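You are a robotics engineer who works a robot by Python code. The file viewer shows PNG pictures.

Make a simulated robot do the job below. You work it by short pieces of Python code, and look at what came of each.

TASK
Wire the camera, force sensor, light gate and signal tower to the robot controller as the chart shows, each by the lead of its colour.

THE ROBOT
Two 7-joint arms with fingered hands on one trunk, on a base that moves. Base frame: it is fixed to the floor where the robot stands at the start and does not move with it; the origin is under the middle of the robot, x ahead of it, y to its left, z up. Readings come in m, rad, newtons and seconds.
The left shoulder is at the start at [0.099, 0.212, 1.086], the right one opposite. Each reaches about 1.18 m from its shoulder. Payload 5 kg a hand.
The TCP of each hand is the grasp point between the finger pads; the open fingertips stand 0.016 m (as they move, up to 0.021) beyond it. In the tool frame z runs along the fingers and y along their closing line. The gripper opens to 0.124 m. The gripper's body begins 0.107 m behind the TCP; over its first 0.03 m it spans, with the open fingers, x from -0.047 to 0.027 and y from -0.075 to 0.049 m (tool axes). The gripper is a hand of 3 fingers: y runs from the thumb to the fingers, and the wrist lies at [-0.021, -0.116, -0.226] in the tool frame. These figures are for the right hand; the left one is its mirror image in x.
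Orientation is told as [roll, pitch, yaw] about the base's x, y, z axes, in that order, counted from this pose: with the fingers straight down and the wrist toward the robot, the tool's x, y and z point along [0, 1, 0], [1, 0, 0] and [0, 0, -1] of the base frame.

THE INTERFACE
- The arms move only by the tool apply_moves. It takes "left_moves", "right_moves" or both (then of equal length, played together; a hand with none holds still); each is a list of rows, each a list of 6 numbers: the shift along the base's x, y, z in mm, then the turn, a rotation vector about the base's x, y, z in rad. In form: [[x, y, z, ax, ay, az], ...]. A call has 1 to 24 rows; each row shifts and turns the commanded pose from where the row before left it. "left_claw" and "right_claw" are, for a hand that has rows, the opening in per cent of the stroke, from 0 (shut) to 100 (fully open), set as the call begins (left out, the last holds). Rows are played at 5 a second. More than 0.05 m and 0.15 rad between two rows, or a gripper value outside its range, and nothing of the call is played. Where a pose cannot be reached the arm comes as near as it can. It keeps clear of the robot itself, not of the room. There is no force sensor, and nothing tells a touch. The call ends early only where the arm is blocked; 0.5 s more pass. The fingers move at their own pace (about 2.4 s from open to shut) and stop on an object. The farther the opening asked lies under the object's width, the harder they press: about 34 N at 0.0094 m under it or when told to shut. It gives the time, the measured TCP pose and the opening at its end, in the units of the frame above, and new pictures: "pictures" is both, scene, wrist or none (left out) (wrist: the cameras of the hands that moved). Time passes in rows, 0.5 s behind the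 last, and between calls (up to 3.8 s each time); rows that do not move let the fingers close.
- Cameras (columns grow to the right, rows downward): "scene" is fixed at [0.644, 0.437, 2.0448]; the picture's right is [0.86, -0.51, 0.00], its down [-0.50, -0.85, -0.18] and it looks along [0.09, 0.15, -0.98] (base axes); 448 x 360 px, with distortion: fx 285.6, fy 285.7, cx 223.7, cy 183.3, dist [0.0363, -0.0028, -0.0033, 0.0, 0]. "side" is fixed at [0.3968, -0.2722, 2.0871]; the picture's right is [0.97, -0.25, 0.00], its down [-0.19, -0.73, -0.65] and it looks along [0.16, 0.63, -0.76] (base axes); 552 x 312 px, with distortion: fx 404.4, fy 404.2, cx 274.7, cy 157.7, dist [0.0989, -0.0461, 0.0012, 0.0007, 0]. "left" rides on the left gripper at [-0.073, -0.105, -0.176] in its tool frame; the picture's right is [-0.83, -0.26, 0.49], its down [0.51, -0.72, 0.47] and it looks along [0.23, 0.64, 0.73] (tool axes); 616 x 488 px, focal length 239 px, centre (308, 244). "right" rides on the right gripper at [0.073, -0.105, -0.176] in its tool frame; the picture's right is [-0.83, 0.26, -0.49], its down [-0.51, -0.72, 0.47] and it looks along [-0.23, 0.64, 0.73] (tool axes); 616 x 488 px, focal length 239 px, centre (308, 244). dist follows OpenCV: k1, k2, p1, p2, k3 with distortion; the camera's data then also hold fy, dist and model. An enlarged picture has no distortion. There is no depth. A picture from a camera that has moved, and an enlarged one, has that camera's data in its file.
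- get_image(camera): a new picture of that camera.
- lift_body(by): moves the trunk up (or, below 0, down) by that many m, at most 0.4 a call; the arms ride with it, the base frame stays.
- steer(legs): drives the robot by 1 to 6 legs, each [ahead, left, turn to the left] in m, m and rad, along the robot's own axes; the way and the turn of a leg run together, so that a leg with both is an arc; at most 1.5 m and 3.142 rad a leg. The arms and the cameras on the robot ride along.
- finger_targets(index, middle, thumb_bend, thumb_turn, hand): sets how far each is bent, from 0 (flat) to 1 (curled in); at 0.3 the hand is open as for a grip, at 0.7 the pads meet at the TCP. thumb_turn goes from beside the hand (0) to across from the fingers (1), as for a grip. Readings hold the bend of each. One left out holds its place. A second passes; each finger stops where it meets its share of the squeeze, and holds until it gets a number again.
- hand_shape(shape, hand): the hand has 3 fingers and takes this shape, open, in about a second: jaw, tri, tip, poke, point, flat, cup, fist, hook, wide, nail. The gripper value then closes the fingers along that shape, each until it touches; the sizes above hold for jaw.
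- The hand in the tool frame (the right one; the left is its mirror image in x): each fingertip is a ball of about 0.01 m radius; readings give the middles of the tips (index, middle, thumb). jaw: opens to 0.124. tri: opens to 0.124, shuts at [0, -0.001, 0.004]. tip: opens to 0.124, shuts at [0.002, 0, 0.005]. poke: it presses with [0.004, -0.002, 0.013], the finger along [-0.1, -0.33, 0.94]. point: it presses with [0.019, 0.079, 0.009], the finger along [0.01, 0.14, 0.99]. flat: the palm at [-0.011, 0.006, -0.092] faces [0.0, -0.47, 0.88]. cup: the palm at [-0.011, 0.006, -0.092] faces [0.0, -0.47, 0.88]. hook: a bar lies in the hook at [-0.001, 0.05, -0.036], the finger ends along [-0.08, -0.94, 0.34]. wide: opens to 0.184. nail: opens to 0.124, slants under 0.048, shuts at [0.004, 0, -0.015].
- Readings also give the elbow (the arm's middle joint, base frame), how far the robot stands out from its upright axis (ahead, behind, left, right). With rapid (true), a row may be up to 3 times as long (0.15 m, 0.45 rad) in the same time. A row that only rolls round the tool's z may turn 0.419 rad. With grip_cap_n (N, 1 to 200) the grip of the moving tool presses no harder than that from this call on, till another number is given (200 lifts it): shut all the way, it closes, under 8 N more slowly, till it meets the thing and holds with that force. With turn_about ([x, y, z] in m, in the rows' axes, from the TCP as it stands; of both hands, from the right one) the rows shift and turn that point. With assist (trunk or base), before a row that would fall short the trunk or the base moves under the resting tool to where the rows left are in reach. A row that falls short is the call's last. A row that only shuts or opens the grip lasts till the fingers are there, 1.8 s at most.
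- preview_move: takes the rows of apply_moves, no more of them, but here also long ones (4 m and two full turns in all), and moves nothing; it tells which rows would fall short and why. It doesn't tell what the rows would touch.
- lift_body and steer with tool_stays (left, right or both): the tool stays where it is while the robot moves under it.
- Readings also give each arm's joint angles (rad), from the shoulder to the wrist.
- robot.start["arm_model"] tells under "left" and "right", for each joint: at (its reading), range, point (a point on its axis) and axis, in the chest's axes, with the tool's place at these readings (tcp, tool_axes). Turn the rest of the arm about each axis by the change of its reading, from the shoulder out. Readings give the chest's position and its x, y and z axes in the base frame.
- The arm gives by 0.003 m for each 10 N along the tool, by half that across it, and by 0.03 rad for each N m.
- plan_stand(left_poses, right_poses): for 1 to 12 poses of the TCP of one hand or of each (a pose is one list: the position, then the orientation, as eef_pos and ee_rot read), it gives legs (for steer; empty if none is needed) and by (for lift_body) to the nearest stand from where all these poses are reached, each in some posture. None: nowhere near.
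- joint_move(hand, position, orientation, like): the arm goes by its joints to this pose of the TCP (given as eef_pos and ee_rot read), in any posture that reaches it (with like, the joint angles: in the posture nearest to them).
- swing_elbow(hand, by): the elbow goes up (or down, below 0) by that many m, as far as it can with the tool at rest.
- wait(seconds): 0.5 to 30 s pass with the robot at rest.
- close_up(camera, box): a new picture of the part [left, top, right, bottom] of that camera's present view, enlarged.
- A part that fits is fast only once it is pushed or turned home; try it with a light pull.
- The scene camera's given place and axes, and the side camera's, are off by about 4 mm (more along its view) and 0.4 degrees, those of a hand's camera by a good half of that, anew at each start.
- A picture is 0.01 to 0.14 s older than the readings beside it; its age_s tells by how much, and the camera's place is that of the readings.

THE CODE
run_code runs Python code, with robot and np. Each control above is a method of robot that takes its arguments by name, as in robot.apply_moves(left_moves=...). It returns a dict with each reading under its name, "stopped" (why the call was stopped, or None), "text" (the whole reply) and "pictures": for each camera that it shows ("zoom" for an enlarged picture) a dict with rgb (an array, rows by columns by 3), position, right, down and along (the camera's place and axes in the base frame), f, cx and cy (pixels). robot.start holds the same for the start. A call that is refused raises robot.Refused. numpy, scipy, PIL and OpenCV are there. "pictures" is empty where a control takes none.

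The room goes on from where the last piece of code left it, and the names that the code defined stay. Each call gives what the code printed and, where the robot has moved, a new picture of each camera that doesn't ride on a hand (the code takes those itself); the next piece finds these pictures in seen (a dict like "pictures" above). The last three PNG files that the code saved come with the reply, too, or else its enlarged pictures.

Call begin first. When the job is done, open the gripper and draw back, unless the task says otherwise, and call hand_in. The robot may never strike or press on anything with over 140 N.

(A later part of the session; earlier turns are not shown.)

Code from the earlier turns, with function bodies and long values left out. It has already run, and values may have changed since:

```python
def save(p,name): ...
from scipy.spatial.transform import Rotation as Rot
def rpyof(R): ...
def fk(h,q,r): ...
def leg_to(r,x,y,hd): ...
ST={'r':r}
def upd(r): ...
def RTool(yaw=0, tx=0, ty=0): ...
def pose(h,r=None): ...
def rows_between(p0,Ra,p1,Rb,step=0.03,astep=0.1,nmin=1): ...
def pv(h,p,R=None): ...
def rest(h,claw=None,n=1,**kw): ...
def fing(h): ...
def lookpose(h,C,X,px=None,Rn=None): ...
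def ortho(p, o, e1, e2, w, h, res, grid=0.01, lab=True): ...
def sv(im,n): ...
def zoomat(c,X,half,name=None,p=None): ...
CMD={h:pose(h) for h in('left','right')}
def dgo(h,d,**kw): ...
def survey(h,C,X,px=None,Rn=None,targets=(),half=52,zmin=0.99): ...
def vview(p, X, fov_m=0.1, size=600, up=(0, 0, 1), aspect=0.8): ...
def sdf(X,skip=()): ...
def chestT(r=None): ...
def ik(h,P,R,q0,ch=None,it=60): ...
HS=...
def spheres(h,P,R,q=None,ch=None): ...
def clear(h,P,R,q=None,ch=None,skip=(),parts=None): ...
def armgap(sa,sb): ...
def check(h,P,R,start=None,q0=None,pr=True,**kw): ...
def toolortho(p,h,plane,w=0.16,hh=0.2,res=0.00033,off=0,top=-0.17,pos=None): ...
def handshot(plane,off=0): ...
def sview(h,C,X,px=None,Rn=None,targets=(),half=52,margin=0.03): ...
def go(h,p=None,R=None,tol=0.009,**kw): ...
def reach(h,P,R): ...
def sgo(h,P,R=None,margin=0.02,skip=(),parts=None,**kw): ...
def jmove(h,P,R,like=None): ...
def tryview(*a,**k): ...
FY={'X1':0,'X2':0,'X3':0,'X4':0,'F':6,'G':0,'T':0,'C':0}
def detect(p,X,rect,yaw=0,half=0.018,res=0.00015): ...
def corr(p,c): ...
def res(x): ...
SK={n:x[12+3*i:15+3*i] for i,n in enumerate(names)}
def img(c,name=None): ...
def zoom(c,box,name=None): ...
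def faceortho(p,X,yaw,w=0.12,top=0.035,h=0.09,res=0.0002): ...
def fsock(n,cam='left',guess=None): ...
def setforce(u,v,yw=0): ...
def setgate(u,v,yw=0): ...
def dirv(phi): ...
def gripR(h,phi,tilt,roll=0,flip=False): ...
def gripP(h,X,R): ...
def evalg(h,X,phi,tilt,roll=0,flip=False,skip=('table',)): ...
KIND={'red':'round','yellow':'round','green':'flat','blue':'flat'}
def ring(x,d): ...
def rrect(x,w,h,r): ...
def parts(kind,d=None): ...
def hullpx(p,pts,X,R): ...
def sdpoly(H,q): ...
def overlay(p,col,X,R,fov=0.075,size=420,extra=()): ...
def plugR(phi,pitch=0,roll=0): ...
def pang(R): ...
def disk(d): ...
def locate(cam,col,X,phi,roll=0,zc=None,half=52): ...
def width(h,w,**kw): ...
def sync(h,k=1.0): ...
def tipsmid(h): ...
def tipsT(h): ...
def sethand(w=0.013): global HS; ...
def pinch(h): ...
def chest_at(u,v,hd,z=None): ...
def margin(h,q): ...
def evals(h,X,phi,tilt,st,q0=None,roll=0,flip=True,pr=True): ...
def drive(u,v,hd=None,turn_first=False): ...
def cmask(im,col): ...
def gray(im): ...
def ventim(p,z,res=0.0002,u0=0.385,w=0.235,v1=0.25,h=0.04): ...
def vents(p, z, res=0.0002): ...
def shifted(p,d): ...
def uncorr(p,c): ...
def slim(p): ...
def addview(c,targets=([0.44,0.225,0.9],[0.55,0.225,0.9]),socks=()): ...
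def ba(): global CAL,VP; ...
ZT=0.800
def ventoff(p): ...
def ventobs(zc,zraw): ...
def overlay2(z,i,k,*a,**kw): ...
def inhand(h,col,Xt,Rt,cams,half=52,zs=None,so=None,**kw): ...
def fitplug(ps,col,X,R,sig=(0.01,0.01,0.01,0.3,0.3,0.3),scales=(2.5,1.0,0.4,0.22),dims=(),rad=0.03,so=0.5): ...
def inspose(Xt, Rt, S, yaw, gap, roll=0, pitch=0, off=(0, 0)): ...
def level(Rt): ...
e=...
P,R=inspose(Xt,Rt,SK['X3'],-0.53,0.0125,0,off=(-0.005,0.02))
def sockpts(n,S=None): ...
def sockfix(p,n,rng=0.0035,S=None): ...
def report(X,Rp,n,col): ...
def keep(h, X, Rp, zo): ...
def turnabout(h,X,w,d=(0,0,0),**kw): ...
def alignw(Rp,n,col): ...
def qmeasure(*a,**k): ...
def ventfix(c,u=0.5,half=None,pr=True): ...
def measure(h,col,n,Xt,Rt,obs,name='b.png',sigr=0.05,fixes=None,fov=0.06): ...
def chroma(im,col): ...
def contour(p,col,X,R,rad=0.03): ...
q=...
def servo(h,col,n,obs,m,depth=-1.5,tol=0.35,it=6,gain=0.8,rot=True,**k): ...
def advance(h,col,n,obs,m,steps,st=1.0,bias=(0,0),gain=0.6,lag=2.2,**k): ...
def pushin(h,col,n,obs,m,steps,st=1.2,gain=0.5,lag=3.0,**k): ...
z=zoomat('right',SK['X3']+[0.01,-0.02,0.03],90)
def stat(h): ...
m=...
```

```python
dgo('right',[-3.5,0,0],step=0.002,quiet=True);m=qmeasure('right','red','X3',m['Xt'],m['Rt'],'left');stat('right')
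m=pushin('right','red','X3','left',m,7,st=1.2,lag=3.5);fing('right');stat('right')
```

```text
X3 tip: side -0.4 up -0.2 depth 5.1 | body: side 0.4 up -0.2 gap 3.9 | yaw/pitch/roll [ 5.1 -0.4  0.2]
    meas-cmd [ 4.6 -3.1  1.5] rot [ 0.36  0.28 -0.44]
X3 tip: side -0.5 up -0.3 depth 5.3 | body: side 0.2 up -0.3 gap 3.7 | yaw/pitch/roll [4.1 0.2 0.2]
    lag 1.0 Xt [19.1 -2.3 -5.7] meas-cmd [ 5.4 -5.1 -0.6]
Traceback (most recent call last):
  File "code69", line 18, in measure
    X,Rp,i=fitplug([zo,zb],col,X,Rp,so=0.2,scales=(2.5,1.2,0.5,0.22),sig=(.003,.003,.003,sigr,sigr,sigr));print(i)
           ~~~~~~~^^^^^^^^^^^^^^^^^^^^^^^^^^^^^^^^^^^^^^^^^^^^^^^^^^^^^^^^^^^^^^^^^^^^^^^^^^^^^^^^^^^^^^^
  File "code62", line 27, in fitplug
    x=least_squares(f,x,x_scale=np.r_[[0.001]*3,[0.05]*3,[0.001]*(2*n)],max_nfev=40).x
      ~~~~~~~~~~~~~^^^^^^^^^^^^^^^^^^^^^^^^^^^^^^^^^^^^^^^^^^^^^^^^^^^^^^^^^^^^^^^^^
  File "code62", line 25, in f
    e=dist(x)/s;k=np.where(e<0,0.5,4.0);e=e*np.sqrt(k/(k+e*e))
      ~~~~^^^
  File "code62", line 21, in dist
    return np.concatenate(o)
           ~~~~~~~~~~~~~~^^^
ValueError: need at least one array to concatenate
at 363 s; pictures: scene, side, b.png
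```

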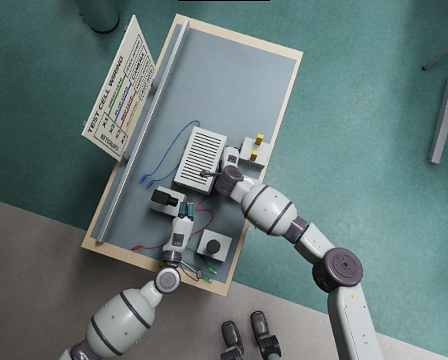

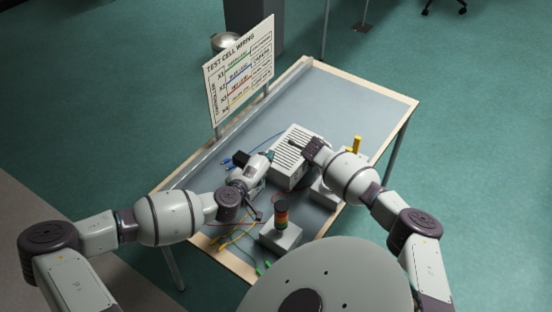

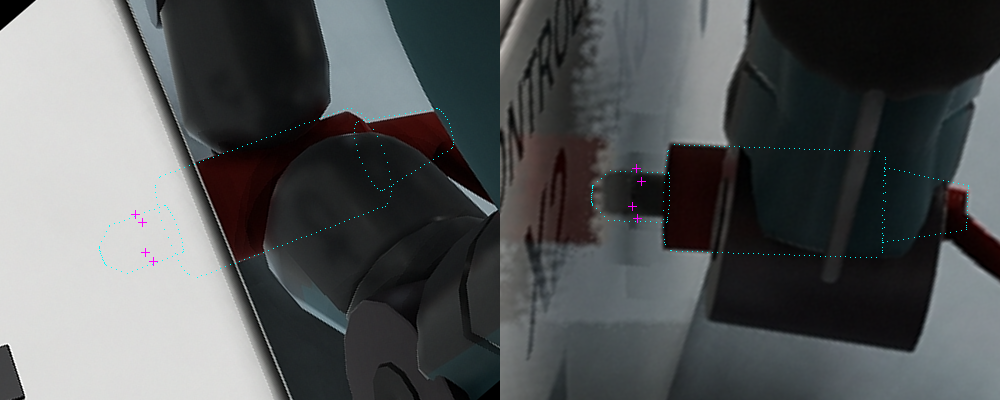

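```python
fing('right');stat('right')
z=zoomat('left',SK['X3']+[0,-0.03,-0.01],52);save(vview(z,SK['X3']+[0,-0.03,-0.01],0.17,700),'a.png')
img('right','b.png')
save(vview(img('left'),[0.4,0.18,0.83],0.4,700),'c.png')
```

```text
nail 0.0009 [0.75, 1.0, 0.5, 1.0] [[0.0059, 0.0101, -0.014], [-0.0135, -0.0027, -0.0713], [0.002, -0.0146, -0.0162]]
    meas-cmd [ 4.8 -2.   0.4] rot [ 0.36  0.39 -0.44]
at 363 s; pictures: a.png, b.png, c.png
```

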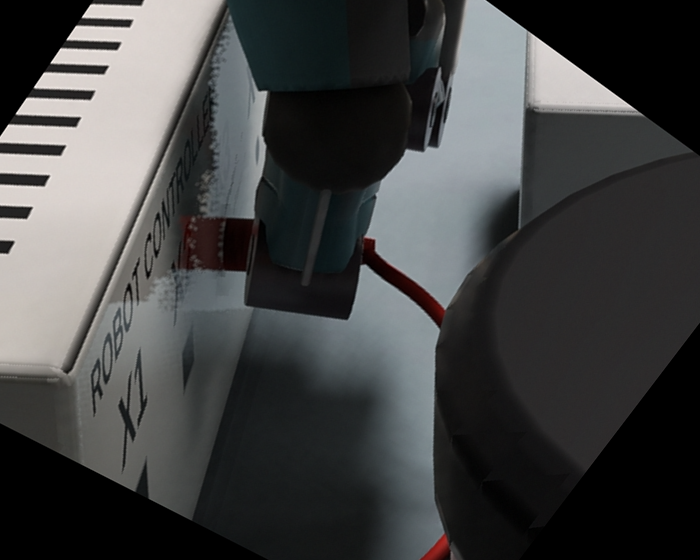

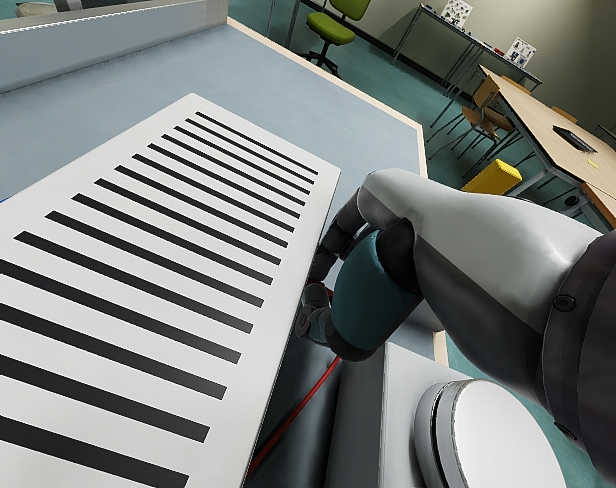

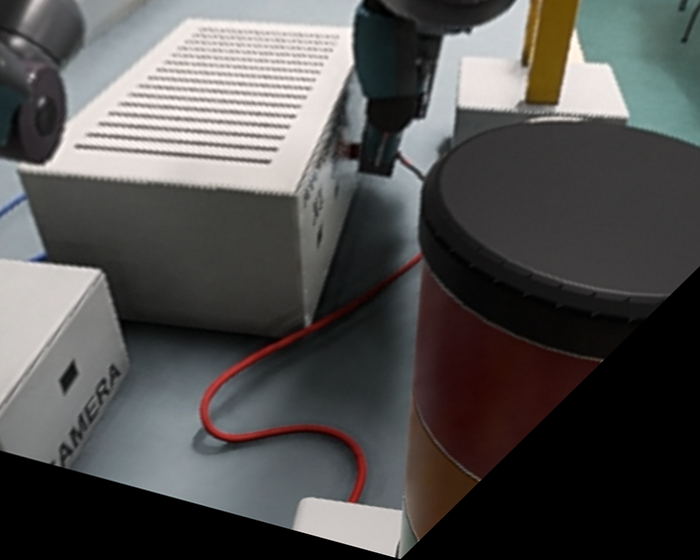

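```python
def sideshot(obs,n,fov=0.06,size=400):
    z=corr(zoomat(obs,SK[n]-dirv(90+FY[n])*0.012,52),ventfix(obs,SK[n][0]-0.04,pr=False) if n[0]=='X' else np.zeros(6))
    im=overlay(z,COL[n],SK[n],plugR(90+FY[n]),fov=fov,size=size);return np.clip(im*1.0,0,255).astype(np.uint8)
COL={'X1':'green','F':'green','X2':'blue','C':'blue','X3':'red','T':'red','X4':'yellow','G':'yellow'}
dgo('right',[0,1.5,0],step=0.001,quiet=True);stat('right');a=sideshot('left','X3')
dgo('right',[3,-4.5,0],step=0.001,quiet=True);stat('right')
dgo('right',[0.5,-1.5,0],step=0.001,quiet=True);stat('right');b=sideshot('left','X3')
dgo('right',[-0.5,1.5,0],step=0.001,quiet=True);stat('right')
width('right',0.026);fing('right')
c=sideshot('left','X3')
sv(np.hstack([a,b,c]),'a.png')
```

```text
meas-cmd [ 4.8 -3.5  0.4] rot [ 0.47  0.27 -0.44]
    meas-cmd [2.  0.6 0.5] rot [ 0.3   0.16 -0.21]
    meas-cmd [ 1.8 -0.3  0.8] rot [ 0.36  0.28 -0.16]
    meas-cmd [ 2.4 -1.8  0.6] rot [ 0.24  0.28 -0.16]
nail 0.0273 [0.71, 0.93, 0.5, 1.0] [[0.005, 0.0231, -0.015], [-0.0132, -0.0035, -0.0567], [0.0027, -0.0234, -0.0157]]
at 368 s; pictures: scene, side, a.png
```

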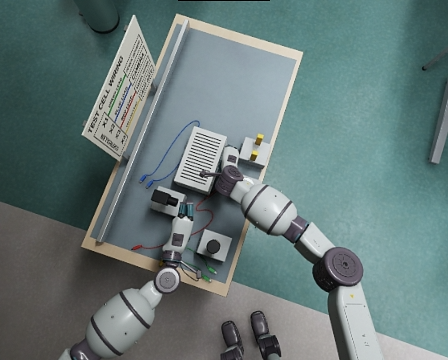

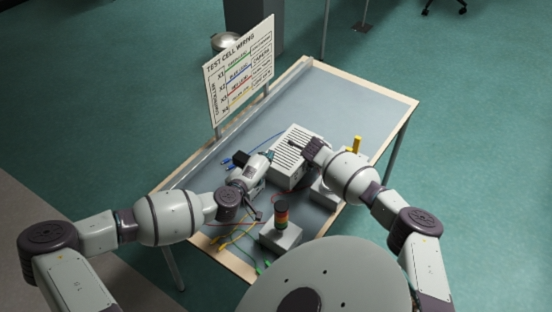

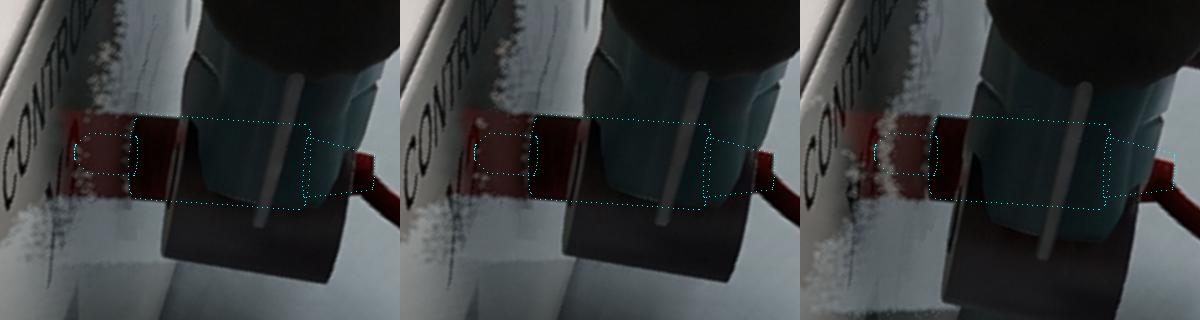

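```python
dgo('right',[0,-3,8],step=0.003,quiet=True)
dgo('right',[0,-3,40],step=0.01,quiet=True)
dgo('right',[0,0,130],step=0.03,settle=1,grip_cap_n=200)
sv(sideshot('left','X3',size=500),'a.png')
sgo('left',[0.15,0.3,1.12])
sgo('right',[0.5,-0.1,1.12],gripR('right',100,0,0,True))
v=tryview('left',[0.02,0.2,1.2],[0.15,0.24,0.8],(420,270),RTool(-90))
sv(ortho(v['full'],[-0.02,0.52,0.804],[1,0,0],[0,-1,0],0.55,0.54,0.0006,grid=0.02),'b.png')
```

```text
right at [0.5307 0.1758 1.0132] err mm [ 2.6  0.4 -1.1] rot deg [ 0.18  0.28 -0.16] w 0.027 q [ 1.53  0.44 -1.24  1.2   0.64 -1.36  1.43]
left at [0.1499 0.2999 1.1184] err mm [-0.1 -0.1 -1.6] rot deg [-0.13 -0.03  0.26] w 0.0248 q [ 1.85  1.16 -1.9   2.17  2.86  0.57 -1.46]
right at [ 0.5024 -0.0965  1.1206] err mm [2.4 3.5 0.6] rot deg [ 0.38  0.18 -0.29] w 0.027 q [ 1.56  1.   -1.18  1.8   0.86 -1.5   1.18]
skip left hand would fall short: row 2, 3, 4, 5, 6 (row 2: joint 3, 5 at its end (1 is at the shoulder); short by 0.011 m and 0.105 rad; another posture of the arm reaches the last pose; with assist the robot looks for a place from which the rows are in reach)
left fingertips at the last pose, as now ben
Traceback (most recent call last):
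  File "code80", line 9, in <module>
    sv(ortho(v['full'],[-0.02,0.52,0.804],[1,0,0],[0,-1,0],0.55,0.54,0.0006,grid=0.02),'b.png')
             ~^^^^^^^^
TypeError: 'NoneType' object is not subscriptable
at 376 s; pictures: scene, side, a.png
```

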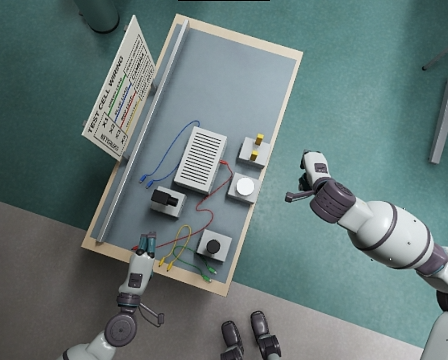

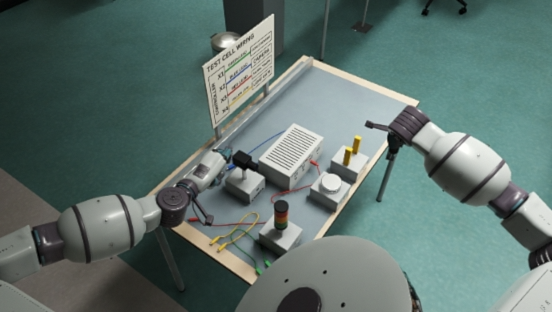

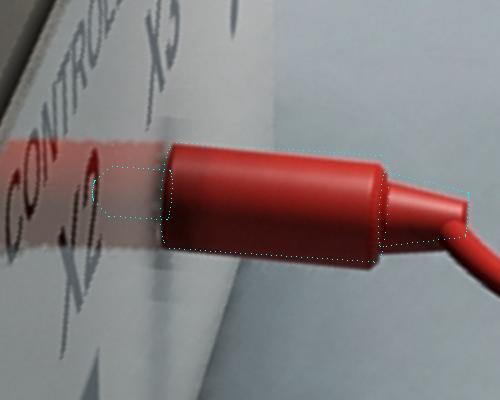

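```python
def goodq(h,P,R,seeds=([1.3,0.7,-1.0,1.7,1.3,-1.3,-0.5],[1.3,0.5,-1.2,1.6,0.5,-1.4,1.3],[1.2,1.2,-0.8,1.8,1.9,-1.2,-1.2])):
    best=None
    for s in seeds:
        q,e=ik(h,np.array(P,float),R,s,it=150);sc_=e*1000-min(margin(h,q),0.6)+0.1*np.linalg.norm(q-s)+(1 if q[5]>0 else 0)
        if best is None or sc_<best[0]:best=(sc_,q,e)
    return best[1],best[2]
sgo('left',[0.0,0.33,1.2])
P,R=lookpose('left',np.array([-0.02,0.22,1.3]),[0.15,0.24,0.8],(420,270),RTool(-90));q,e=goodq('left',P,R);print(P,q,e)
jmove('left',P,R,q)
v=tryview('left',[0.02,0.2,1.22],[0.15,0.24,0.8],(420,270),RTool(-90))
sv(ortho(v['full'],[-0.02,0.52,0.804],[1,0,0],[0,-1,0],0.55,0.54,0.0006,grid=0.02),'b.png')
```

```text
Traceback (most recent call last):
  File "code81", line 8, in <module>
    sgo('left',[0.0,0.33,1.2])
    ~~~^^^^^^^^^^^^^^^^^^^^^^^
  File "code22", line 19, in sgo
    if not ok: raise RuntimeError(t)
               ^^^^^^^^^^^^^^^^^^^^^
RuntimeError: left hand would fall short: row 4 (row 4: joint 3, 5 at its end (1 is at the shoulder); short by 0.041 m and 0.0 rad; another posture of the arm reaches the last pose; with assist the robot looks for a place from which the rows are in reach)
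left fingertips at the last pose, as now bent (base frame): [[0.324, 0.468, 1.224], [0.281, 0.444, 1.239], [0.297, 0.446, 1.196]]
at 376 s; pictures: scene, side
```

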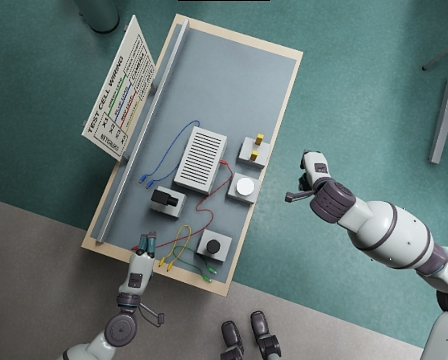

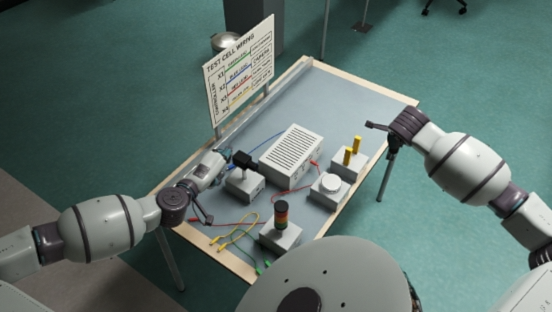

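```python
for tgt in([0.16,0.32,1.22],[0.17,0.33,1.18]):
    ok,t=reach('left',np.array(tgt),CMD['left'][1])
    if ok: sgo('left',tgt);break
P,R=lookpose('left',np.array([-0.06,0.25,1.35]),[0.12,0.26,0.8],(420,270),RTool(-90));q,e=goodq('left',P,R);print(P,q,e)
jmove('left',P,R,q)
v=tryview('left',[0.02,0.2,1.22],[0.15,0.24,0.8],(420,270),RTool(-90))
sv(ortho(v['full'],[-0.02,0.52,0.804],[1,0,0],[0,-1,0],0.55,0.54,0.0006,grid=0.02),'b.png')
```

```text
left at [0.1599 0.3191 1.2203] err mm [-0.1 -0.9  0.3] rot deg [-0.09  0.03  0.3 ] w 0.0247 q [ 2.51  1.03 -2.47  2.15  2.87  0.53 -1.13]
[0.0252 0.3434 1.1749] [ 1.3474  1.0782 -0.8018  2.0485  1.2783 -1.4448  0.2125] 1.587653463056741e-05
left jmove None [0.025  0.343  1.1748] [ 1.34  1.08 -0.8   2.04  1.28 -1.44  0.21]
left at [0.1002 0.3061 1.0507] err mm [ 0.3 -1.3  0.2] rot deg [-0.3   0.06 -0.04] w 0.0247 q [ 1.24  0.9  -0.94  2.    0.96 -1.38  0.31]
at 384 s; pictures: scene, side, b.png
```

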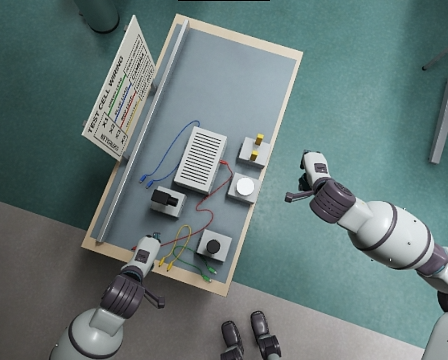

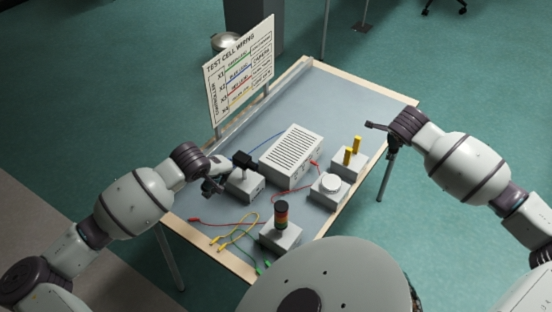

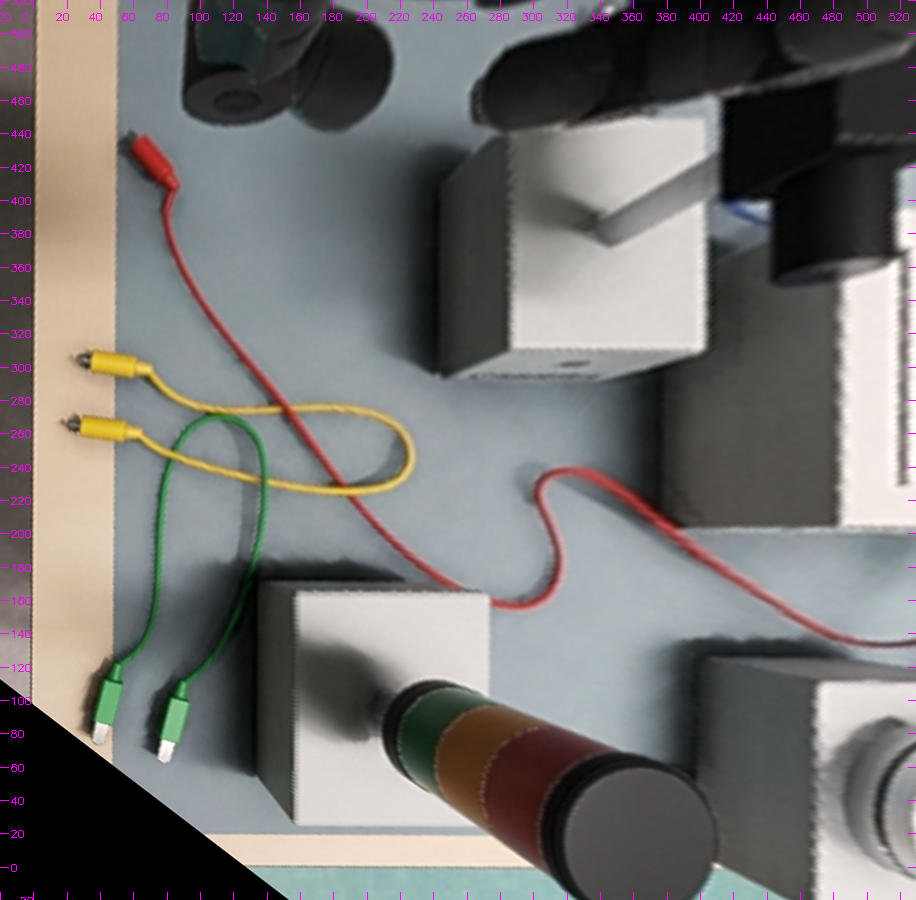

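```python
def sethand(w=0.013,shape='nail'):
    global HS
    d=(w-0.013)/2
    if shape=='nail':
        HS=[([0.0025,-0.0172-d,-0.0165],0.0105,'tips'),([0.005,0.0166+d,-0.0155],0.0105,'tips'),([0.002,-0.045-d,-0.024],0.0145,'thumb1'),([0.002,-0.05-0.8*d,-0.045],0.012,'thumb2'),([0.003,-0.054-0.6*d,-0.064],0.017,'thumb3'),([0.008,-0.044-0.3*d,-0.09],0.023,'thumb4'),
        ([0.006,0.037+d,-0.018],0.0125,'idx1'),([0.007,0.057+0.7*d,-0.044],0.0145,'idx2'),([0.011,0.047+0.35*d,-0.072],0.012,'idx3')]
    else:
        HS=[([0,-0.0172-d,0.004],0.0105,'tips'),([0.003,0.016+d,0.005],0.0105,'tips'),([0,-0.032-0.85*d,-0.017],0.0145,'thumb1'),([0,-0.039-0.7*d,-0.038],0.012,'thumb2'),([0.002,-0.045-0.5*d,-0.059],0.017,'thumb3'),([0.008,-0.04-0.3*d,-0.088],0.023,'thumb4'),
        ([0.006,0.025+0.85*d,-0.008],0.013,'idx1'),([0.009,0.036+0.55*d,-0.037],0.0145,'idx2'),([0.013,0.036+0.3*d,-0.068],0.012,'idx3')]
    HS+=[([0.017,0.037,-0.1],0.014,'idx4'),([-0.017,0.036,-0.035],0.0145,'mid'),([-0.015,0.002,-0.036],0.013,'mid'),([-0.016,0.036,-0.068],0.012,'mid'),([-0.02,0.034,-0.1],0.018,'mid'),
    ([-0.003,0.0,-0.122],0.034,'palm'),([-0.005,-0.04,-0.14],0.038,'palm'),([-0.012,-0.08,-0.18],0.036,'palm'),([-0.021,-0.116,-0.226],0.055,'wrist'),([0.075,-0.108,-0.18],0.02,'cam'),([0.045,-0.125,-0.21],0.018,'cam')]
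def tipR(h,phi,flip,lev=3):
    s=1 if (h=='left')!=flip else -1
    return gripR(h,phi,0,-lev*s*(1 if h=='left' else -1),flip)
def tipoff(h): return np.array([0.0012*(1 if h=='right' else -1),-0.0005,0.004])
def hover_locate(h,col,X,phi,R,roll=0,up=0.06,mg=0.012):
    cs=R[:,0]*(1 if h=='right' else -1);c=np.array([X[0],X[1],ZT+up])-dirv(phi)*0.013-cs*0.022
    sgo(h,c+[0,0,0.1],R,margin=mg,quiet=True);sgo(h,c,R,settle=2,margin=mg)
    X,Rp,z=locate(h,col,X,phi,roll);return X,Rp,z
def descend(h,Pg,R,mg=0.0):
    b=clear(h,Pg,R,ST['r'][h+'_joint angles'],skip=('table',),parts=('fore','upper'));print('clear at grip',b);assert b[0]>mg
    b=check(h,Pg,R,skip=('table',))[0];assert b[0]>mg
    go(h,Pg+[0,0,0.028],R,settle=1,quiet=True);sync(h)
    go(h,Pg+[0,0,0.012],R,step=0.006,settle=1,quiet=True);sync(h,0.6)
    go(h,Pg,R,step=0.003,settle=1)
sethand(0.022,'tip');upd(robot.hand_shape(shape='tip',hand='left'));width('left',0.022)
Rg=tipR('left',173,False);print(Rg[2])
X,Rp,z=hover_locate('left','yellow',[0.026,0.264],173,Rg)
sv(overlay(z,'yellow',X,Rp),'a.png')
R2=tipR('left',152,False);P2=np.array([0.101,0.171,ZT+0.014])-R2@tipoff('left');check('left',P2,R2,skip=('table',))
```

```text
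[-0.      0.0523 -0.9986]
left at [0.0176 0.2653 0.8601] err mm [0.5 0.2 0.1] rot deg [-0.03 -0.11 -0.13] w 0.0211 q [ 0.96  0.8  -1.15  2.09  0.28 -1.86  1.84]
yellow [0.027  0.2632 0.8064] [173.2  -1.    0. ] (297, 0.78, array([0.4, 0.4]))
check left (0.0176, 'tower', 'idx1') ikerr 0.0000 arms (0.372, 'cam', 'thumb1') q [ 0.99  0.65 -1.28  2.01  0.17 -1.68  1.65]
at 393 s; pictures: scene, side, a.png
```

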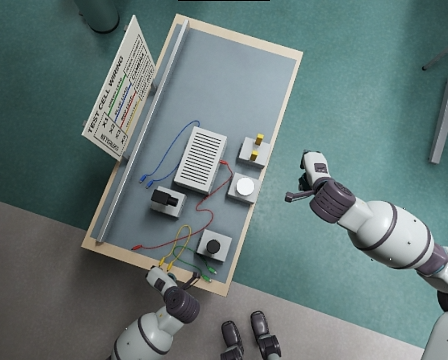

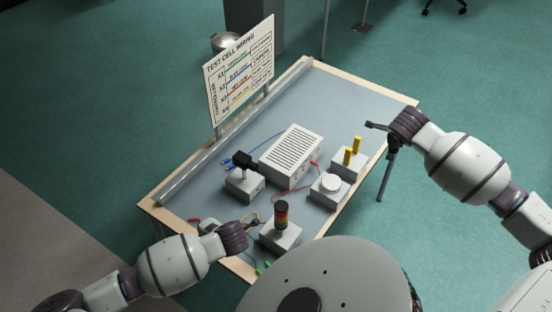

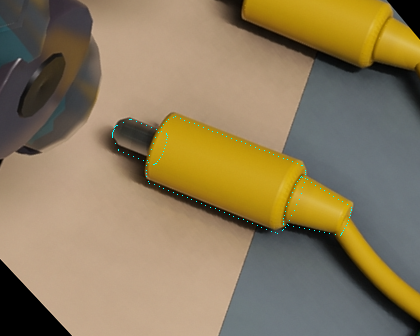

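```python
def tippick(h,X,Rp,R,back=0.014,zc=0.0118,cap=4):
    phi=pang(Rp)[0];Xp=X-dirv(phi)*back;Xp[2]=ZT+zc;Pg=Xp-R@tipoff(h)
    descend(h,Pg,R);print(tipsT(h)[:,2])
    rest(h,0,4,grip_cap_n=cap);fing(h)
    dgo(h,[0,0,12],step=0.004,settle=1,quiet=True);fing(h);return Xp
Xp=tippick('left',X,Rp,Rg)
a=zoomat('left',Xp,70);save(a,'a.png')
assert ST['r']['left_gripper_width']>0.003
go('left',[0.05,0.225,0.84],tipR('left',168,False),step=0.008)
go('left',P2+[0,0,0.02],R2,step=0.008,settle=1);fing('left')
save(zoomat('left',[0.11,0.19,0.81],110),'b.png')
```

```text
clear at grip (0.0417, 'col', 'cam')
check left (0.0417, 'col', 'cam') ikerr 0.0000 arms (0.409, 'cam', 'cam') q [ 0.94  0.74 -1.18  1.98  0.22 -1.8   1.85]
left at [0.0398 0.2627 0.8183] err mm [0.  0.7 2.5] rot deg [-0.03 -0.05 -0.13] w 0.0212 q [ 0.95  0.75 -1.18  1.99  0.23 -1.8   1.85]
[0.8145 0.8134]
tip 0.0069 [0.67, 0.98, 0.67, 1.0] [[-0.0034, 0.0121, 0.0049], [0.0121, -0.0042, -0.0652], [0.0003, -0.0133, 0.0031]]
tip 0.0 [0.67, 0.93, 0.7, 1.0] [[-0.0044, 0.0086, 0.0058], [0.0134, -0.0038, -0.0566], [0.0003, -0.0098, 0.0041]]
Traceback (most recent call last):
  File "code84", line 9, in <module>
    assert ST['r']['left_gripper_width']>0.003
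           ^^^^^^^^^^^^^^^^^^^^^^^^^^^^^^^^^^^
AssertionError
at 400 s; pictures: scene, side, a.png
```

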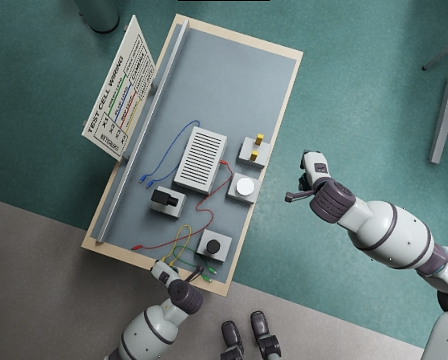

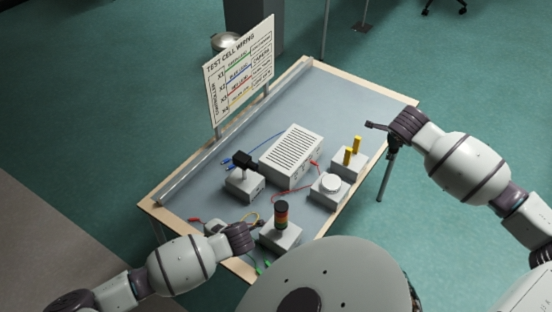

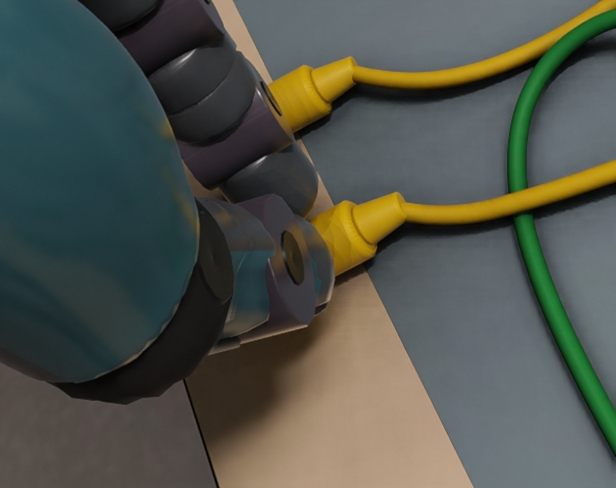

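```python
width('left',0.022)
X,Rp,z=locate('left','yellow',X,173)
Xp=X-dirv(173)*0.014;Xp[2]=ZT+0.012;Pg=Xp-Rg@tipoff('left')
go('left',Pg,Rg,step=0.004,settle=1)
rest('left',0,3,grip_cap_n=2.5);fing('left')
dgo('left',[8,-36,0.5],step=0.005,settle=1);fing('left')
width('left',0.024)
dgo('left',[-22,0,50],step=0.012,settle=1)
upd(robot.hand_shape(shape='nail',hand='left'));width('left',0.023);sethand(0.023)
X,Rp,z=locate('left','yellow',X+[0.008,-0.036,0],173)
save(vview(zoomat('left',[0.08,0.24,0.805],100),[0.08,0.24,0.805],0.2,700),'a.png')
```

```text
yellow [0.0287 0.2635 0.8064] [171.9  -0.5  -0. ] (238, 0.52, array([0.2, 0.2]))
left at [0.042  0.2624 0.8173] err mm [0.5 0.1 1.3] rot deg [-0.15 -0.1   0.27] w 0.023 q [ 0.94  0.74 -1.17  1.98  0.23 -1.8   1.85]
tip 0.0015 [0.66, 0.96, 0.69, 1.0] [[-0.0037, 0.0113, 0.0068], [0.0131, -0.0044, -0.0625], [0.0003, -0.0147, 0.0037]]
left at [0.0481 0.2273 0.8172] err mm [-1.3  1.   0.7] rot deg [-0.09 -0.1   0.27] w 0.0018 q [ 0.95  0.69 -1.2   2.    0.21 -1.87  1.88]
tip 0.0018 [0.66, 0.96, 0.69, 1.0] [[-0.0031, 0.0121, 0.0062], [0.0132, -0.0043, -0.0629], [-0.0006, -0.0142, 0.0046]]
left at [0.0284 0.2272 0.8675] err mm [0.9 1.  1. ] rot deg [-0.1  -0.16  0.38] w 0.0248 q [ 0.97  0.74 -1.16  2.11  0.26 -1.95  1.87]
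yellow [0.0343 0.2276 0.8063] [177.6  -1.5   0.1] (238, 0.89, array([0.6, 0.6]))
at 412 s; pictures: scene, side, a.png
```

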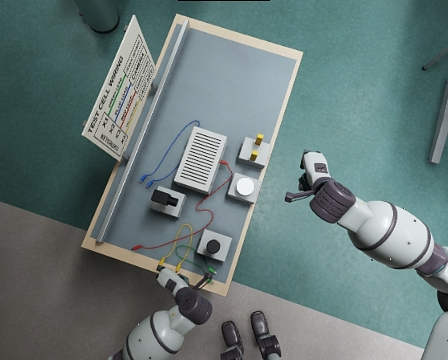

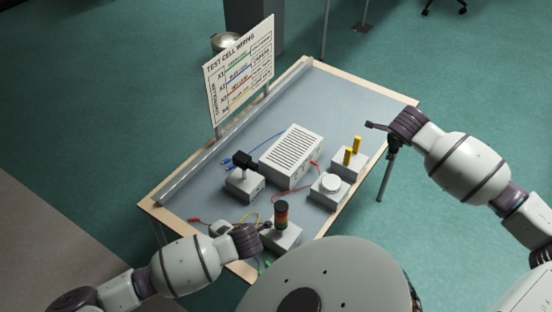

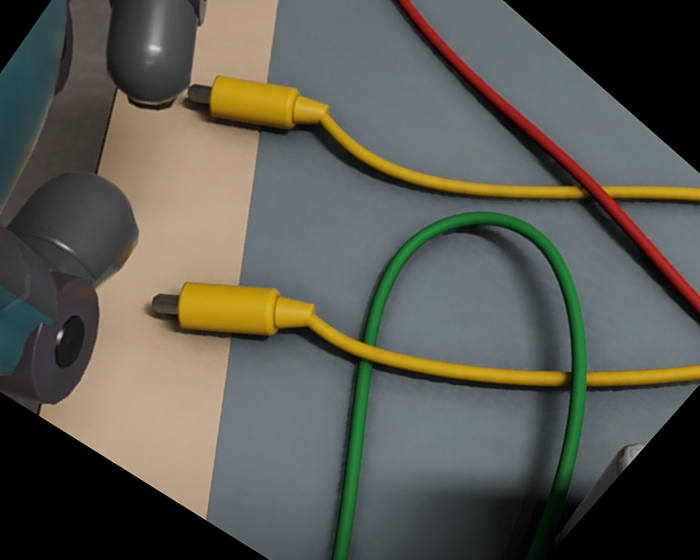

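```python
def nailoff(h): return np.array([0.004*(1 if h=='right' else -1),-0.0005,-0.0157])
def nailpick(h,X,Rp,R,back=0.018,cap=5,lift=14):
    phi=pang(Rp)[0];Xp=X-dirv(phi)*back;Xp[2]=ZT+0.0165;Pg=Xp-R@nailoff(h)
    descend(h,Pg,R)
    for k in range(6):
        dgo(h,[0,0,-1],step=0.001,quiet=True);e=pose(h)[0][2]-CMD[h][0][2]
        if k>=1 and e>0.0022: break
    print('touch',k,round(e*1000,1),tipsT(h)[:,2])
    rest(h,0,4,grip_cap_n=cap);fing(h)
    dgo(h,[0,0,lift+e*1000],step=0.008,settle=1,quiet=True);fing(h);return Xp
def holding(h):
    f=np.array(ST['r'][h+'_fingertips']);return np.linalg.norm(f[0]-f[2])>0.0225
Rg=tipR('left',177.6,False,1)
Xp=nailpick('left',X,Rp,Rg,back=0.015);assert holding('left')
R2=tipR('left',155,False,1);P2=np.array([0.102,0.173,ZT+0.019])-R2@nailoff('left');check('left',P2,R2,skip=('table',))
go('left',[0.07,0.195,0.832],tipR('left',168,False,1),step=0.008)
go('left',P2+[0,0,0.018],R2,step=0.008,settle=1);assert holding('left')
go('left',P2,R2,step=0.005,settle=1)
width('left',0.025)
dgo('left',[0,0,25],step=0.008);dgo('left',[-40,10,50],step=0.015,settle=1)
save(vview(zoomat('left',[0.1,0.19,0.805],110),[0.1,0.19,0.805],0.22,700),'a.png')
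```

```text
clear at grip (0.0216, 'col', 'cam')
check left (0.0216, 'col', 'cam') ikerr 0.0000 arms (0.39, 'cam', 'cam') q [ 0.87  0.66 -1.12  1.97  0.19 -1.88  1.88]
left at [0.0463 0.2282 0.801 ] err mm [0.9 0.3 0.2] rot deg [ 0.09  0.11 -0.2 ] w 0.0241 q [ 0.92  0.67 -1.17  1.96  0.23 -1.87  1.92]
touch 5 0.2 [0.8107 0.8114]
nail 0.0077 [0.74, 0.99, 0.5, 1.0] [[-0.0056, 0.0122, -0.0149], [0.0131, -0.0041, -0.0679], [-0.003, -0.0165, -0.0168]]
nail 0.0077 [0.74, 0.99, 0.5, 1.0] [[-0.0056, 0.0122, -0.0149], [0.0131, -0.0041, -0.0679], [-0.003, -0.0165, -0.0168]]
check left (0.0226, 'tower', 'tips') ikerr 0.0000 arms (0.363, 'cam', 'thumb1') q [ 0.97  0.63 -1.26  1.97  0.19 -1.69  1.67]
left at [0.0717 0.1956 0.83  ] err mm [ 1.7  0.6 -2. ] rot deg [-0.17  0.15 -0.11] w 0.0077 q [ 0.98  0.65 -1.21  2.01  0.24 -1.86  1.82]
left at [0.0997 0.1761 0.8211] err mm [ 1.   0.7 -0.2] rot deg [0.02 0.11 0.06] w 0.0076 q [ 1.01  0.64 -1.27  2.    0.23 -1.71  1.68]
left at [0.099  0.1741 0.8046] err mm [ 0.3 -1.3  1.3] rot deg [0.   0.06 0.06] w 0.0076 q [ 0.99  0.64 -1.28  1.97  0.21 -1.69  1.69]
left at [0.1004 0.1753 0.8263] err mm [ 1.7 -0.1 -2. ] rot deg [-0.02  0.01  0.05] w 0.0258 q [ 1.01  0.64 -1.27  2.    0.24 -1.72  1.69]
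left at [0.0593 0.1869 0.8788] err mm [0.6 1.5 0.5] rot deg [-0.07 -0.09  0.05] w 0.0258 q [ 1.03  0.74 -1.23  2.15  0.29 -1.78  1.68]
at 430 s; pictures: scene, side, a.png
```

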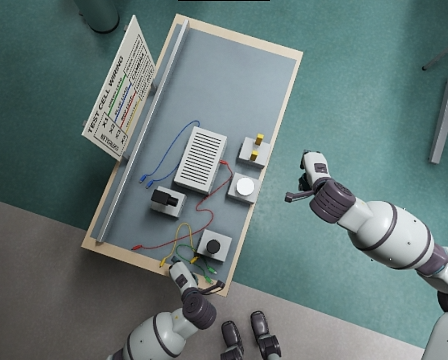

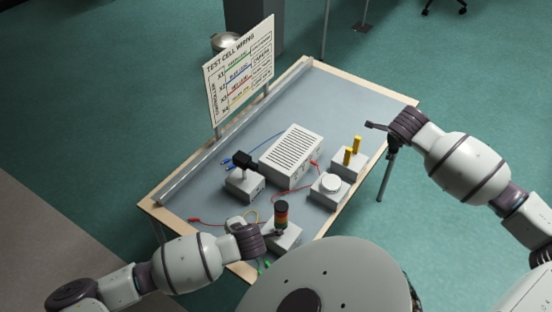

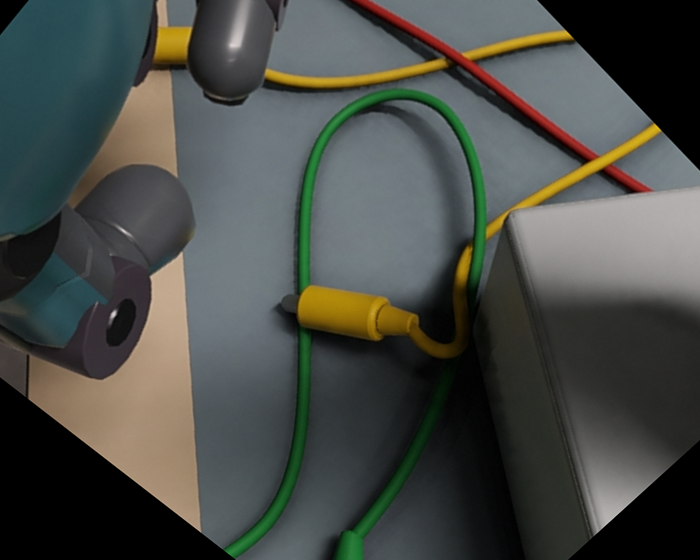

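```python
sethand(0.021,'tip');upd(robot.hand_shape(shape='tip',hand='left'));width('left',0.021)
sgo('left',[0.03,0.15,0.98])
Rg=tipR('left',255,True,4)
X,Rp,z=hover_locate('left','green',[0.0775,0.078],255,Rg,roll=90,mg=0.0)
X2,Rp2,z2=locate('left','green',[0.038,0.088],256,90)
sv(np.hstack([overlay(z,'green',X,Rp),overlay(z2,'green',X2,Rp2)]),'a.png')
Xp=X-dirv(255)*0.013;Xp[2]=ZT+0.011;print(clear('left',Xp-Rg@tipoff('left'),Rg,skip=('table',)))
```

```text
left at [0.0298 0.151  0.9805] err mm [-0.2  1.   0.5] rot deg [ 0.03 -0.14  0.34] w 0.0219 q [ 1.12  0.73 -1.17  2.34  0.43 -2.01  1.71]
left at [0.0857 0.1134 0.8589] err mm [-0.9  1.6 -1.1] rot deg [-0.18  0.21 -0.06] w 0.0219 q [ 1.16  0.91 -1.38  2.09  0.78 -0.79  0.4 ]
green [0.0771 0.0794 0.8076] [-104.9   -2.4   93.6] (254, 0.85, array([0.1, 0.1]))
green [0.0369 0.0827 0.8045] [-104.5  -24.9   91.6] (135, 0.55, array([-0.,  0.]))
(0.0018, 'tower', 'mid')
at 440 s; pictures: scene, side, a.png
```

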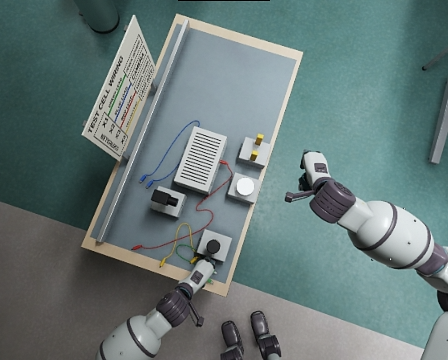

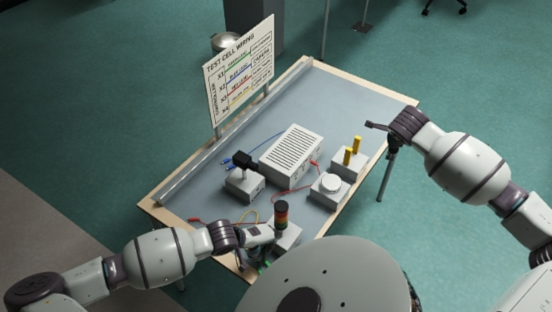

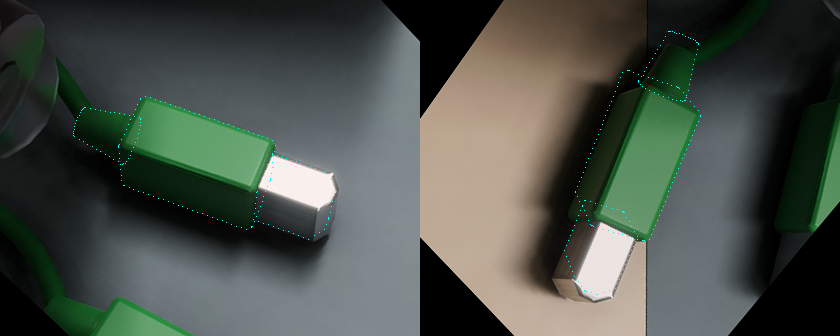

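```python
def locate(cam,col,X,phi,roll=0,zc=None,half=52):
    kind=KIND[col];st=abs(roll)>45;zc=zc or (ZT+0.0064 if kind=='round' else ZT+(0.0079 if st else 0.0059))
    X=np.array([X[0],X[1],zc]);z=zoomat(cam,X-dirv(phi)*0.012,half)
    X,R,i=fitplug([z],col,X,plugR(phi,0,roll),sig=(.01,.01,.00002,1e-4)+((.3,1e-4) if st else (1e-4,.3)),scales=(5,2.5,1,0.4,0.22),rad=0.028,so=0.01)
    print(col,X,pang(R),i[:2]);return X,R,z
X,Rp,z=locate('left','green',X,255,90)
Xp=X-dirv(255)*0.013+dirv(165)*0.0015;Xp[2]=ZT+0.011;Pg=Xp-Rg@tipoff('left')
descend('left',Pg,Rg,mg=-0.002);print(tipsT('left')[:,2])
rest('left',0,4,grip_cap_n=6);fing('left')
dgo('left',[-4,0,14],step=0.004,settle=1);fing('left');assert holding('left')
dgo('left',[-8,5,70],step=0.01,settle=1);assert holding('left')
save(zoom('scene',[150,205,240,290]),'a.png')
```

```text
green [0.0775 0.0795 0.8079] [-105.5   -0.    90. ] (254, 0.56)
clear at grip (0.0029, 'tower', 'mid')
check left (0.0004, 'tower', 'mid') ikerr 0.0000 arms (0.42, 'idx4', 'thumb1') q [ 1.08  0.87 -1.4   2.06  0.66 -0.76  0.44]
left at [0.0786 0.0928 0.8177] err mm [-1.3 -0.8  2.7] rot deg [-0.24  0.41 -0.13] w 0.022 q [ 1.09  0.87 -1.4   2.06  0.68 -0.76  0.44]
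[0.8143 0.8133]
tip 0.0071 [0.67, 0.98, 0.67, 1.0] [[-0.0028, 0.0117, 0.0049], [0.0132, -0.0044, -0.066], [-0.0005, -0.0165, 0.0034]]
left at [0.0759 0.093  0.8278] err mm [ 0.  -0.6 -1.2] rot deg [-0.18 -0.02  0.  ] w 0.0063 q [ 1.09  0.89 -1.39  2.09  0.68 -0.77  0.44]
tip 0.0063 [0.67, 1.0, 0.68, 1.0] [[-0.0028, 0.0117, 0.0049], [0.0125, -0.0044, -0.0707], [0.0005, -0.0145, 0.0036]]
left at [0.0676 0.0979 0.8996] err mm [-0.3 -0.7  0.6] rot deg [-0.18 -0.02  0.  ] w 0.0063 q [ 1.18  0.94 -1.36  2.19  0.78 -0.85  0.45]
at 448 s; pictures: scene, side, a.png
```

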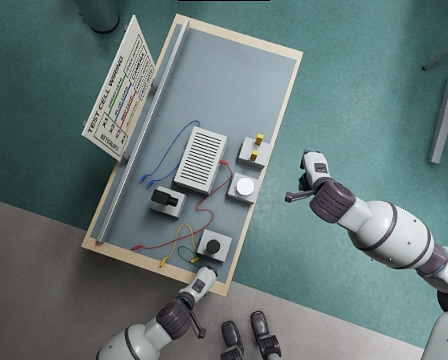

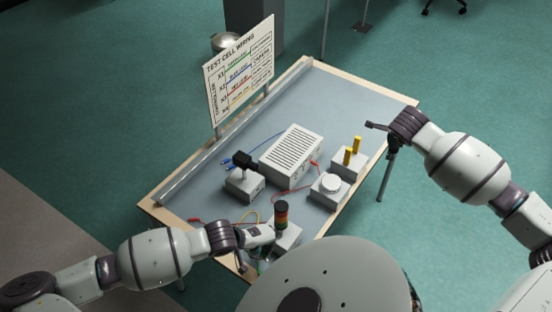

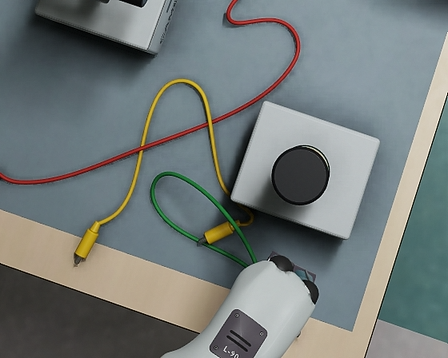

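```python
rest('left',0,1,grip_cap_n=8)
sgo('left',[0.06,0.15,1.11],step=0.015,settle=1,margin=0.0);assert holding('left')
a=zoom('side',[190,190,300,290])
sgo('left',[0.10,0.0,1.07],tipR('left',285,True,4),step=0.015);assert holding('left')
sgo('left',[0.25,-0.01,0.98],tipR('left',330,True,4),step=0.015,settle=1);assert holding('left')
b=zoom('side',[190,190,300,290])
sv(np.hstack([a['rgb'],b['rgb']]),'a.png')
R2=tipR('left',350,True,4);P2=np.array([0.335,0.112,ZT+0.0145])-R2@tipoff('left');check('left',P2,R2,skip=('table',))
```

```text
left at [0.0603 0.1506 1.1097] err mm [ 0.3  0.6 -0.3] rot deg [-0.18 -0.02  0.  ] w 0.0044 q [ 1.48  1.05 -1.19  2.27  1.26 -1.04  0.33]
left at [ 0.0996 -0.0012  1.07  ] err mm [-0.4 -1.2  0. ] rot deg [-0.08 -0.15  0.08] w 0.0063 q [ 1.43  0.61 -1.32  2.41  0.65 -1.63  1.25]
left at [ 0.2491 -0.0092  0.9797] err mm [-0.9  0.8 -0.3] rot deg [ 0.08 -0.11  0.29] w 0.0063 q [ 1.39  0.19 -1.43  1.86  0.45 -2.    1.81]
check left (-0.0167, 'col', 'fore') ikerr 0.0001 arms (0.123, 'cam', 'thumb1') q [ 1.05  0.03 -1.06  1.29 -0.04 -1.78  1.64]
at 459 s; pictures: scene, side, a.png
```

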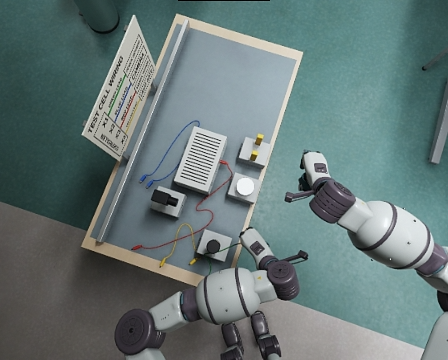

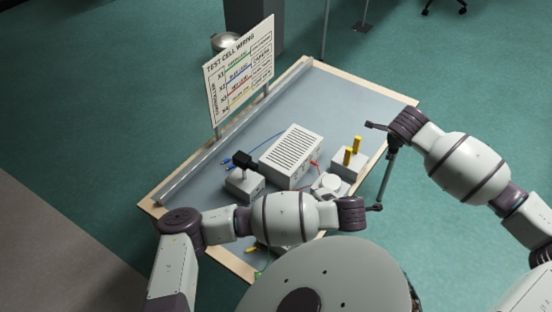

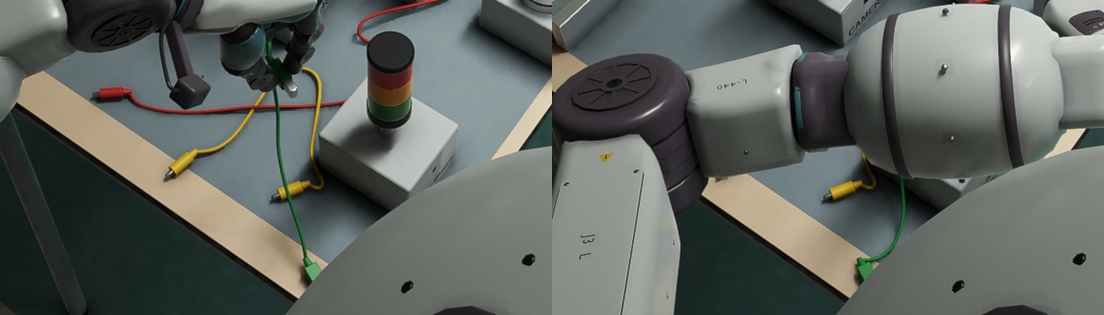

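```python
sgo('right',[0.35,-0.45,1.15],RTool(-40))
for st in[(-0.05,-0.45,70),(0.1,-0.47,75),(0.2,-0.47,90)]:
    for X_,ph in(([0.335,0.112,0.81],350),([0.31,0.04,0.81],350),([0.04,0.1,0.81],240)):
        R=tipR('left',ph,True,4);P=np.array(X_);ch=chest_at(*st);q,e=ik('left',P,R,[1.2,0.5,-1.2,1.7,0.5,-1.5,1.0],ch=ch,it=150)
        print(st,X_,clear('left',P,R,q,ch=ch,skip=('table',)),round(e,4),q.round(2))
img('left','a.png')
```

```text
right at [ 0.3521 -0.4512  1.1503] err mm [ 2.1 -1.2  0.3] rot deg [ 0.19  0.14 -0.24] w 0.027 q [ 1.5   1.97 -1.25  2.18  1.7  -0.85 -0.02]
(-0.05, -0.45, 70) [0.335, 0.112, 0.81] (0.0258, 'col', 'fore') 0.0001 [ 1.08  0.15 -1.32  1.57  0.1  -1.57  1.44]
(-0.05, -0.45, 70) [0.31, 0.04, 0.81] (0.0526, 'tower', 'mid') 0.0 [ 1.02  0.18 -1.37  1.74  0.05 -1.68  1.51]
(-0.05, -0.45, 70) [0.04, 0.1, 0.81] (0.042, 'tower', 'mid') 0.0 [ 1.22  0.86 -1.42  1.76  1.77 -0.9  -1.12]
(0.1, -0.47, 75) [0.335, 0.112, 0.81] (0.0314, 'col', 'fore') 0.0 [ 1.02  0.38 -1.31  1.82  0.12 -1.52  1.38]
(0.1, -0.47, 75) [0.31, 0.04, 0.81] (0.0526, 'tower', 'mid') 0.0002 [ 0.96  0.42 -1.36  1.98  0.05 -1.62  1.45]
(0.1, -0.47, 75) [0.04, 0.1, 0.81] (0.042, 'tower', 'mid') 0.0 [ 1.17  1.   -1.36  1.73  1.89 -1.02 -1.38]
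(0.2, -0.47, 90) [0.335, 0.112, 0.81] (0.038, 'force', 'idx3') 0.0 [ 1.03  0.35 -1.37  1.86  0.14 -1.42  1.24]
(0.2, -0.47, 90) [0.31, 0.04, 0.81] (0.0526, 'tower', 'mid') 0.0 [ 0.96  0.42 -1.41  2.03  0.07 -1.5   1.29]
(0.2, -0.47, 90) [0.04, 0.1, 0.81] (0.042, 'tower', 'mid') 0.0001 [ 1.23  0.82 -1.36  1.58  1.9  -1.23 -1.55]
at 462 s; pictures: scene, side, a.png
```

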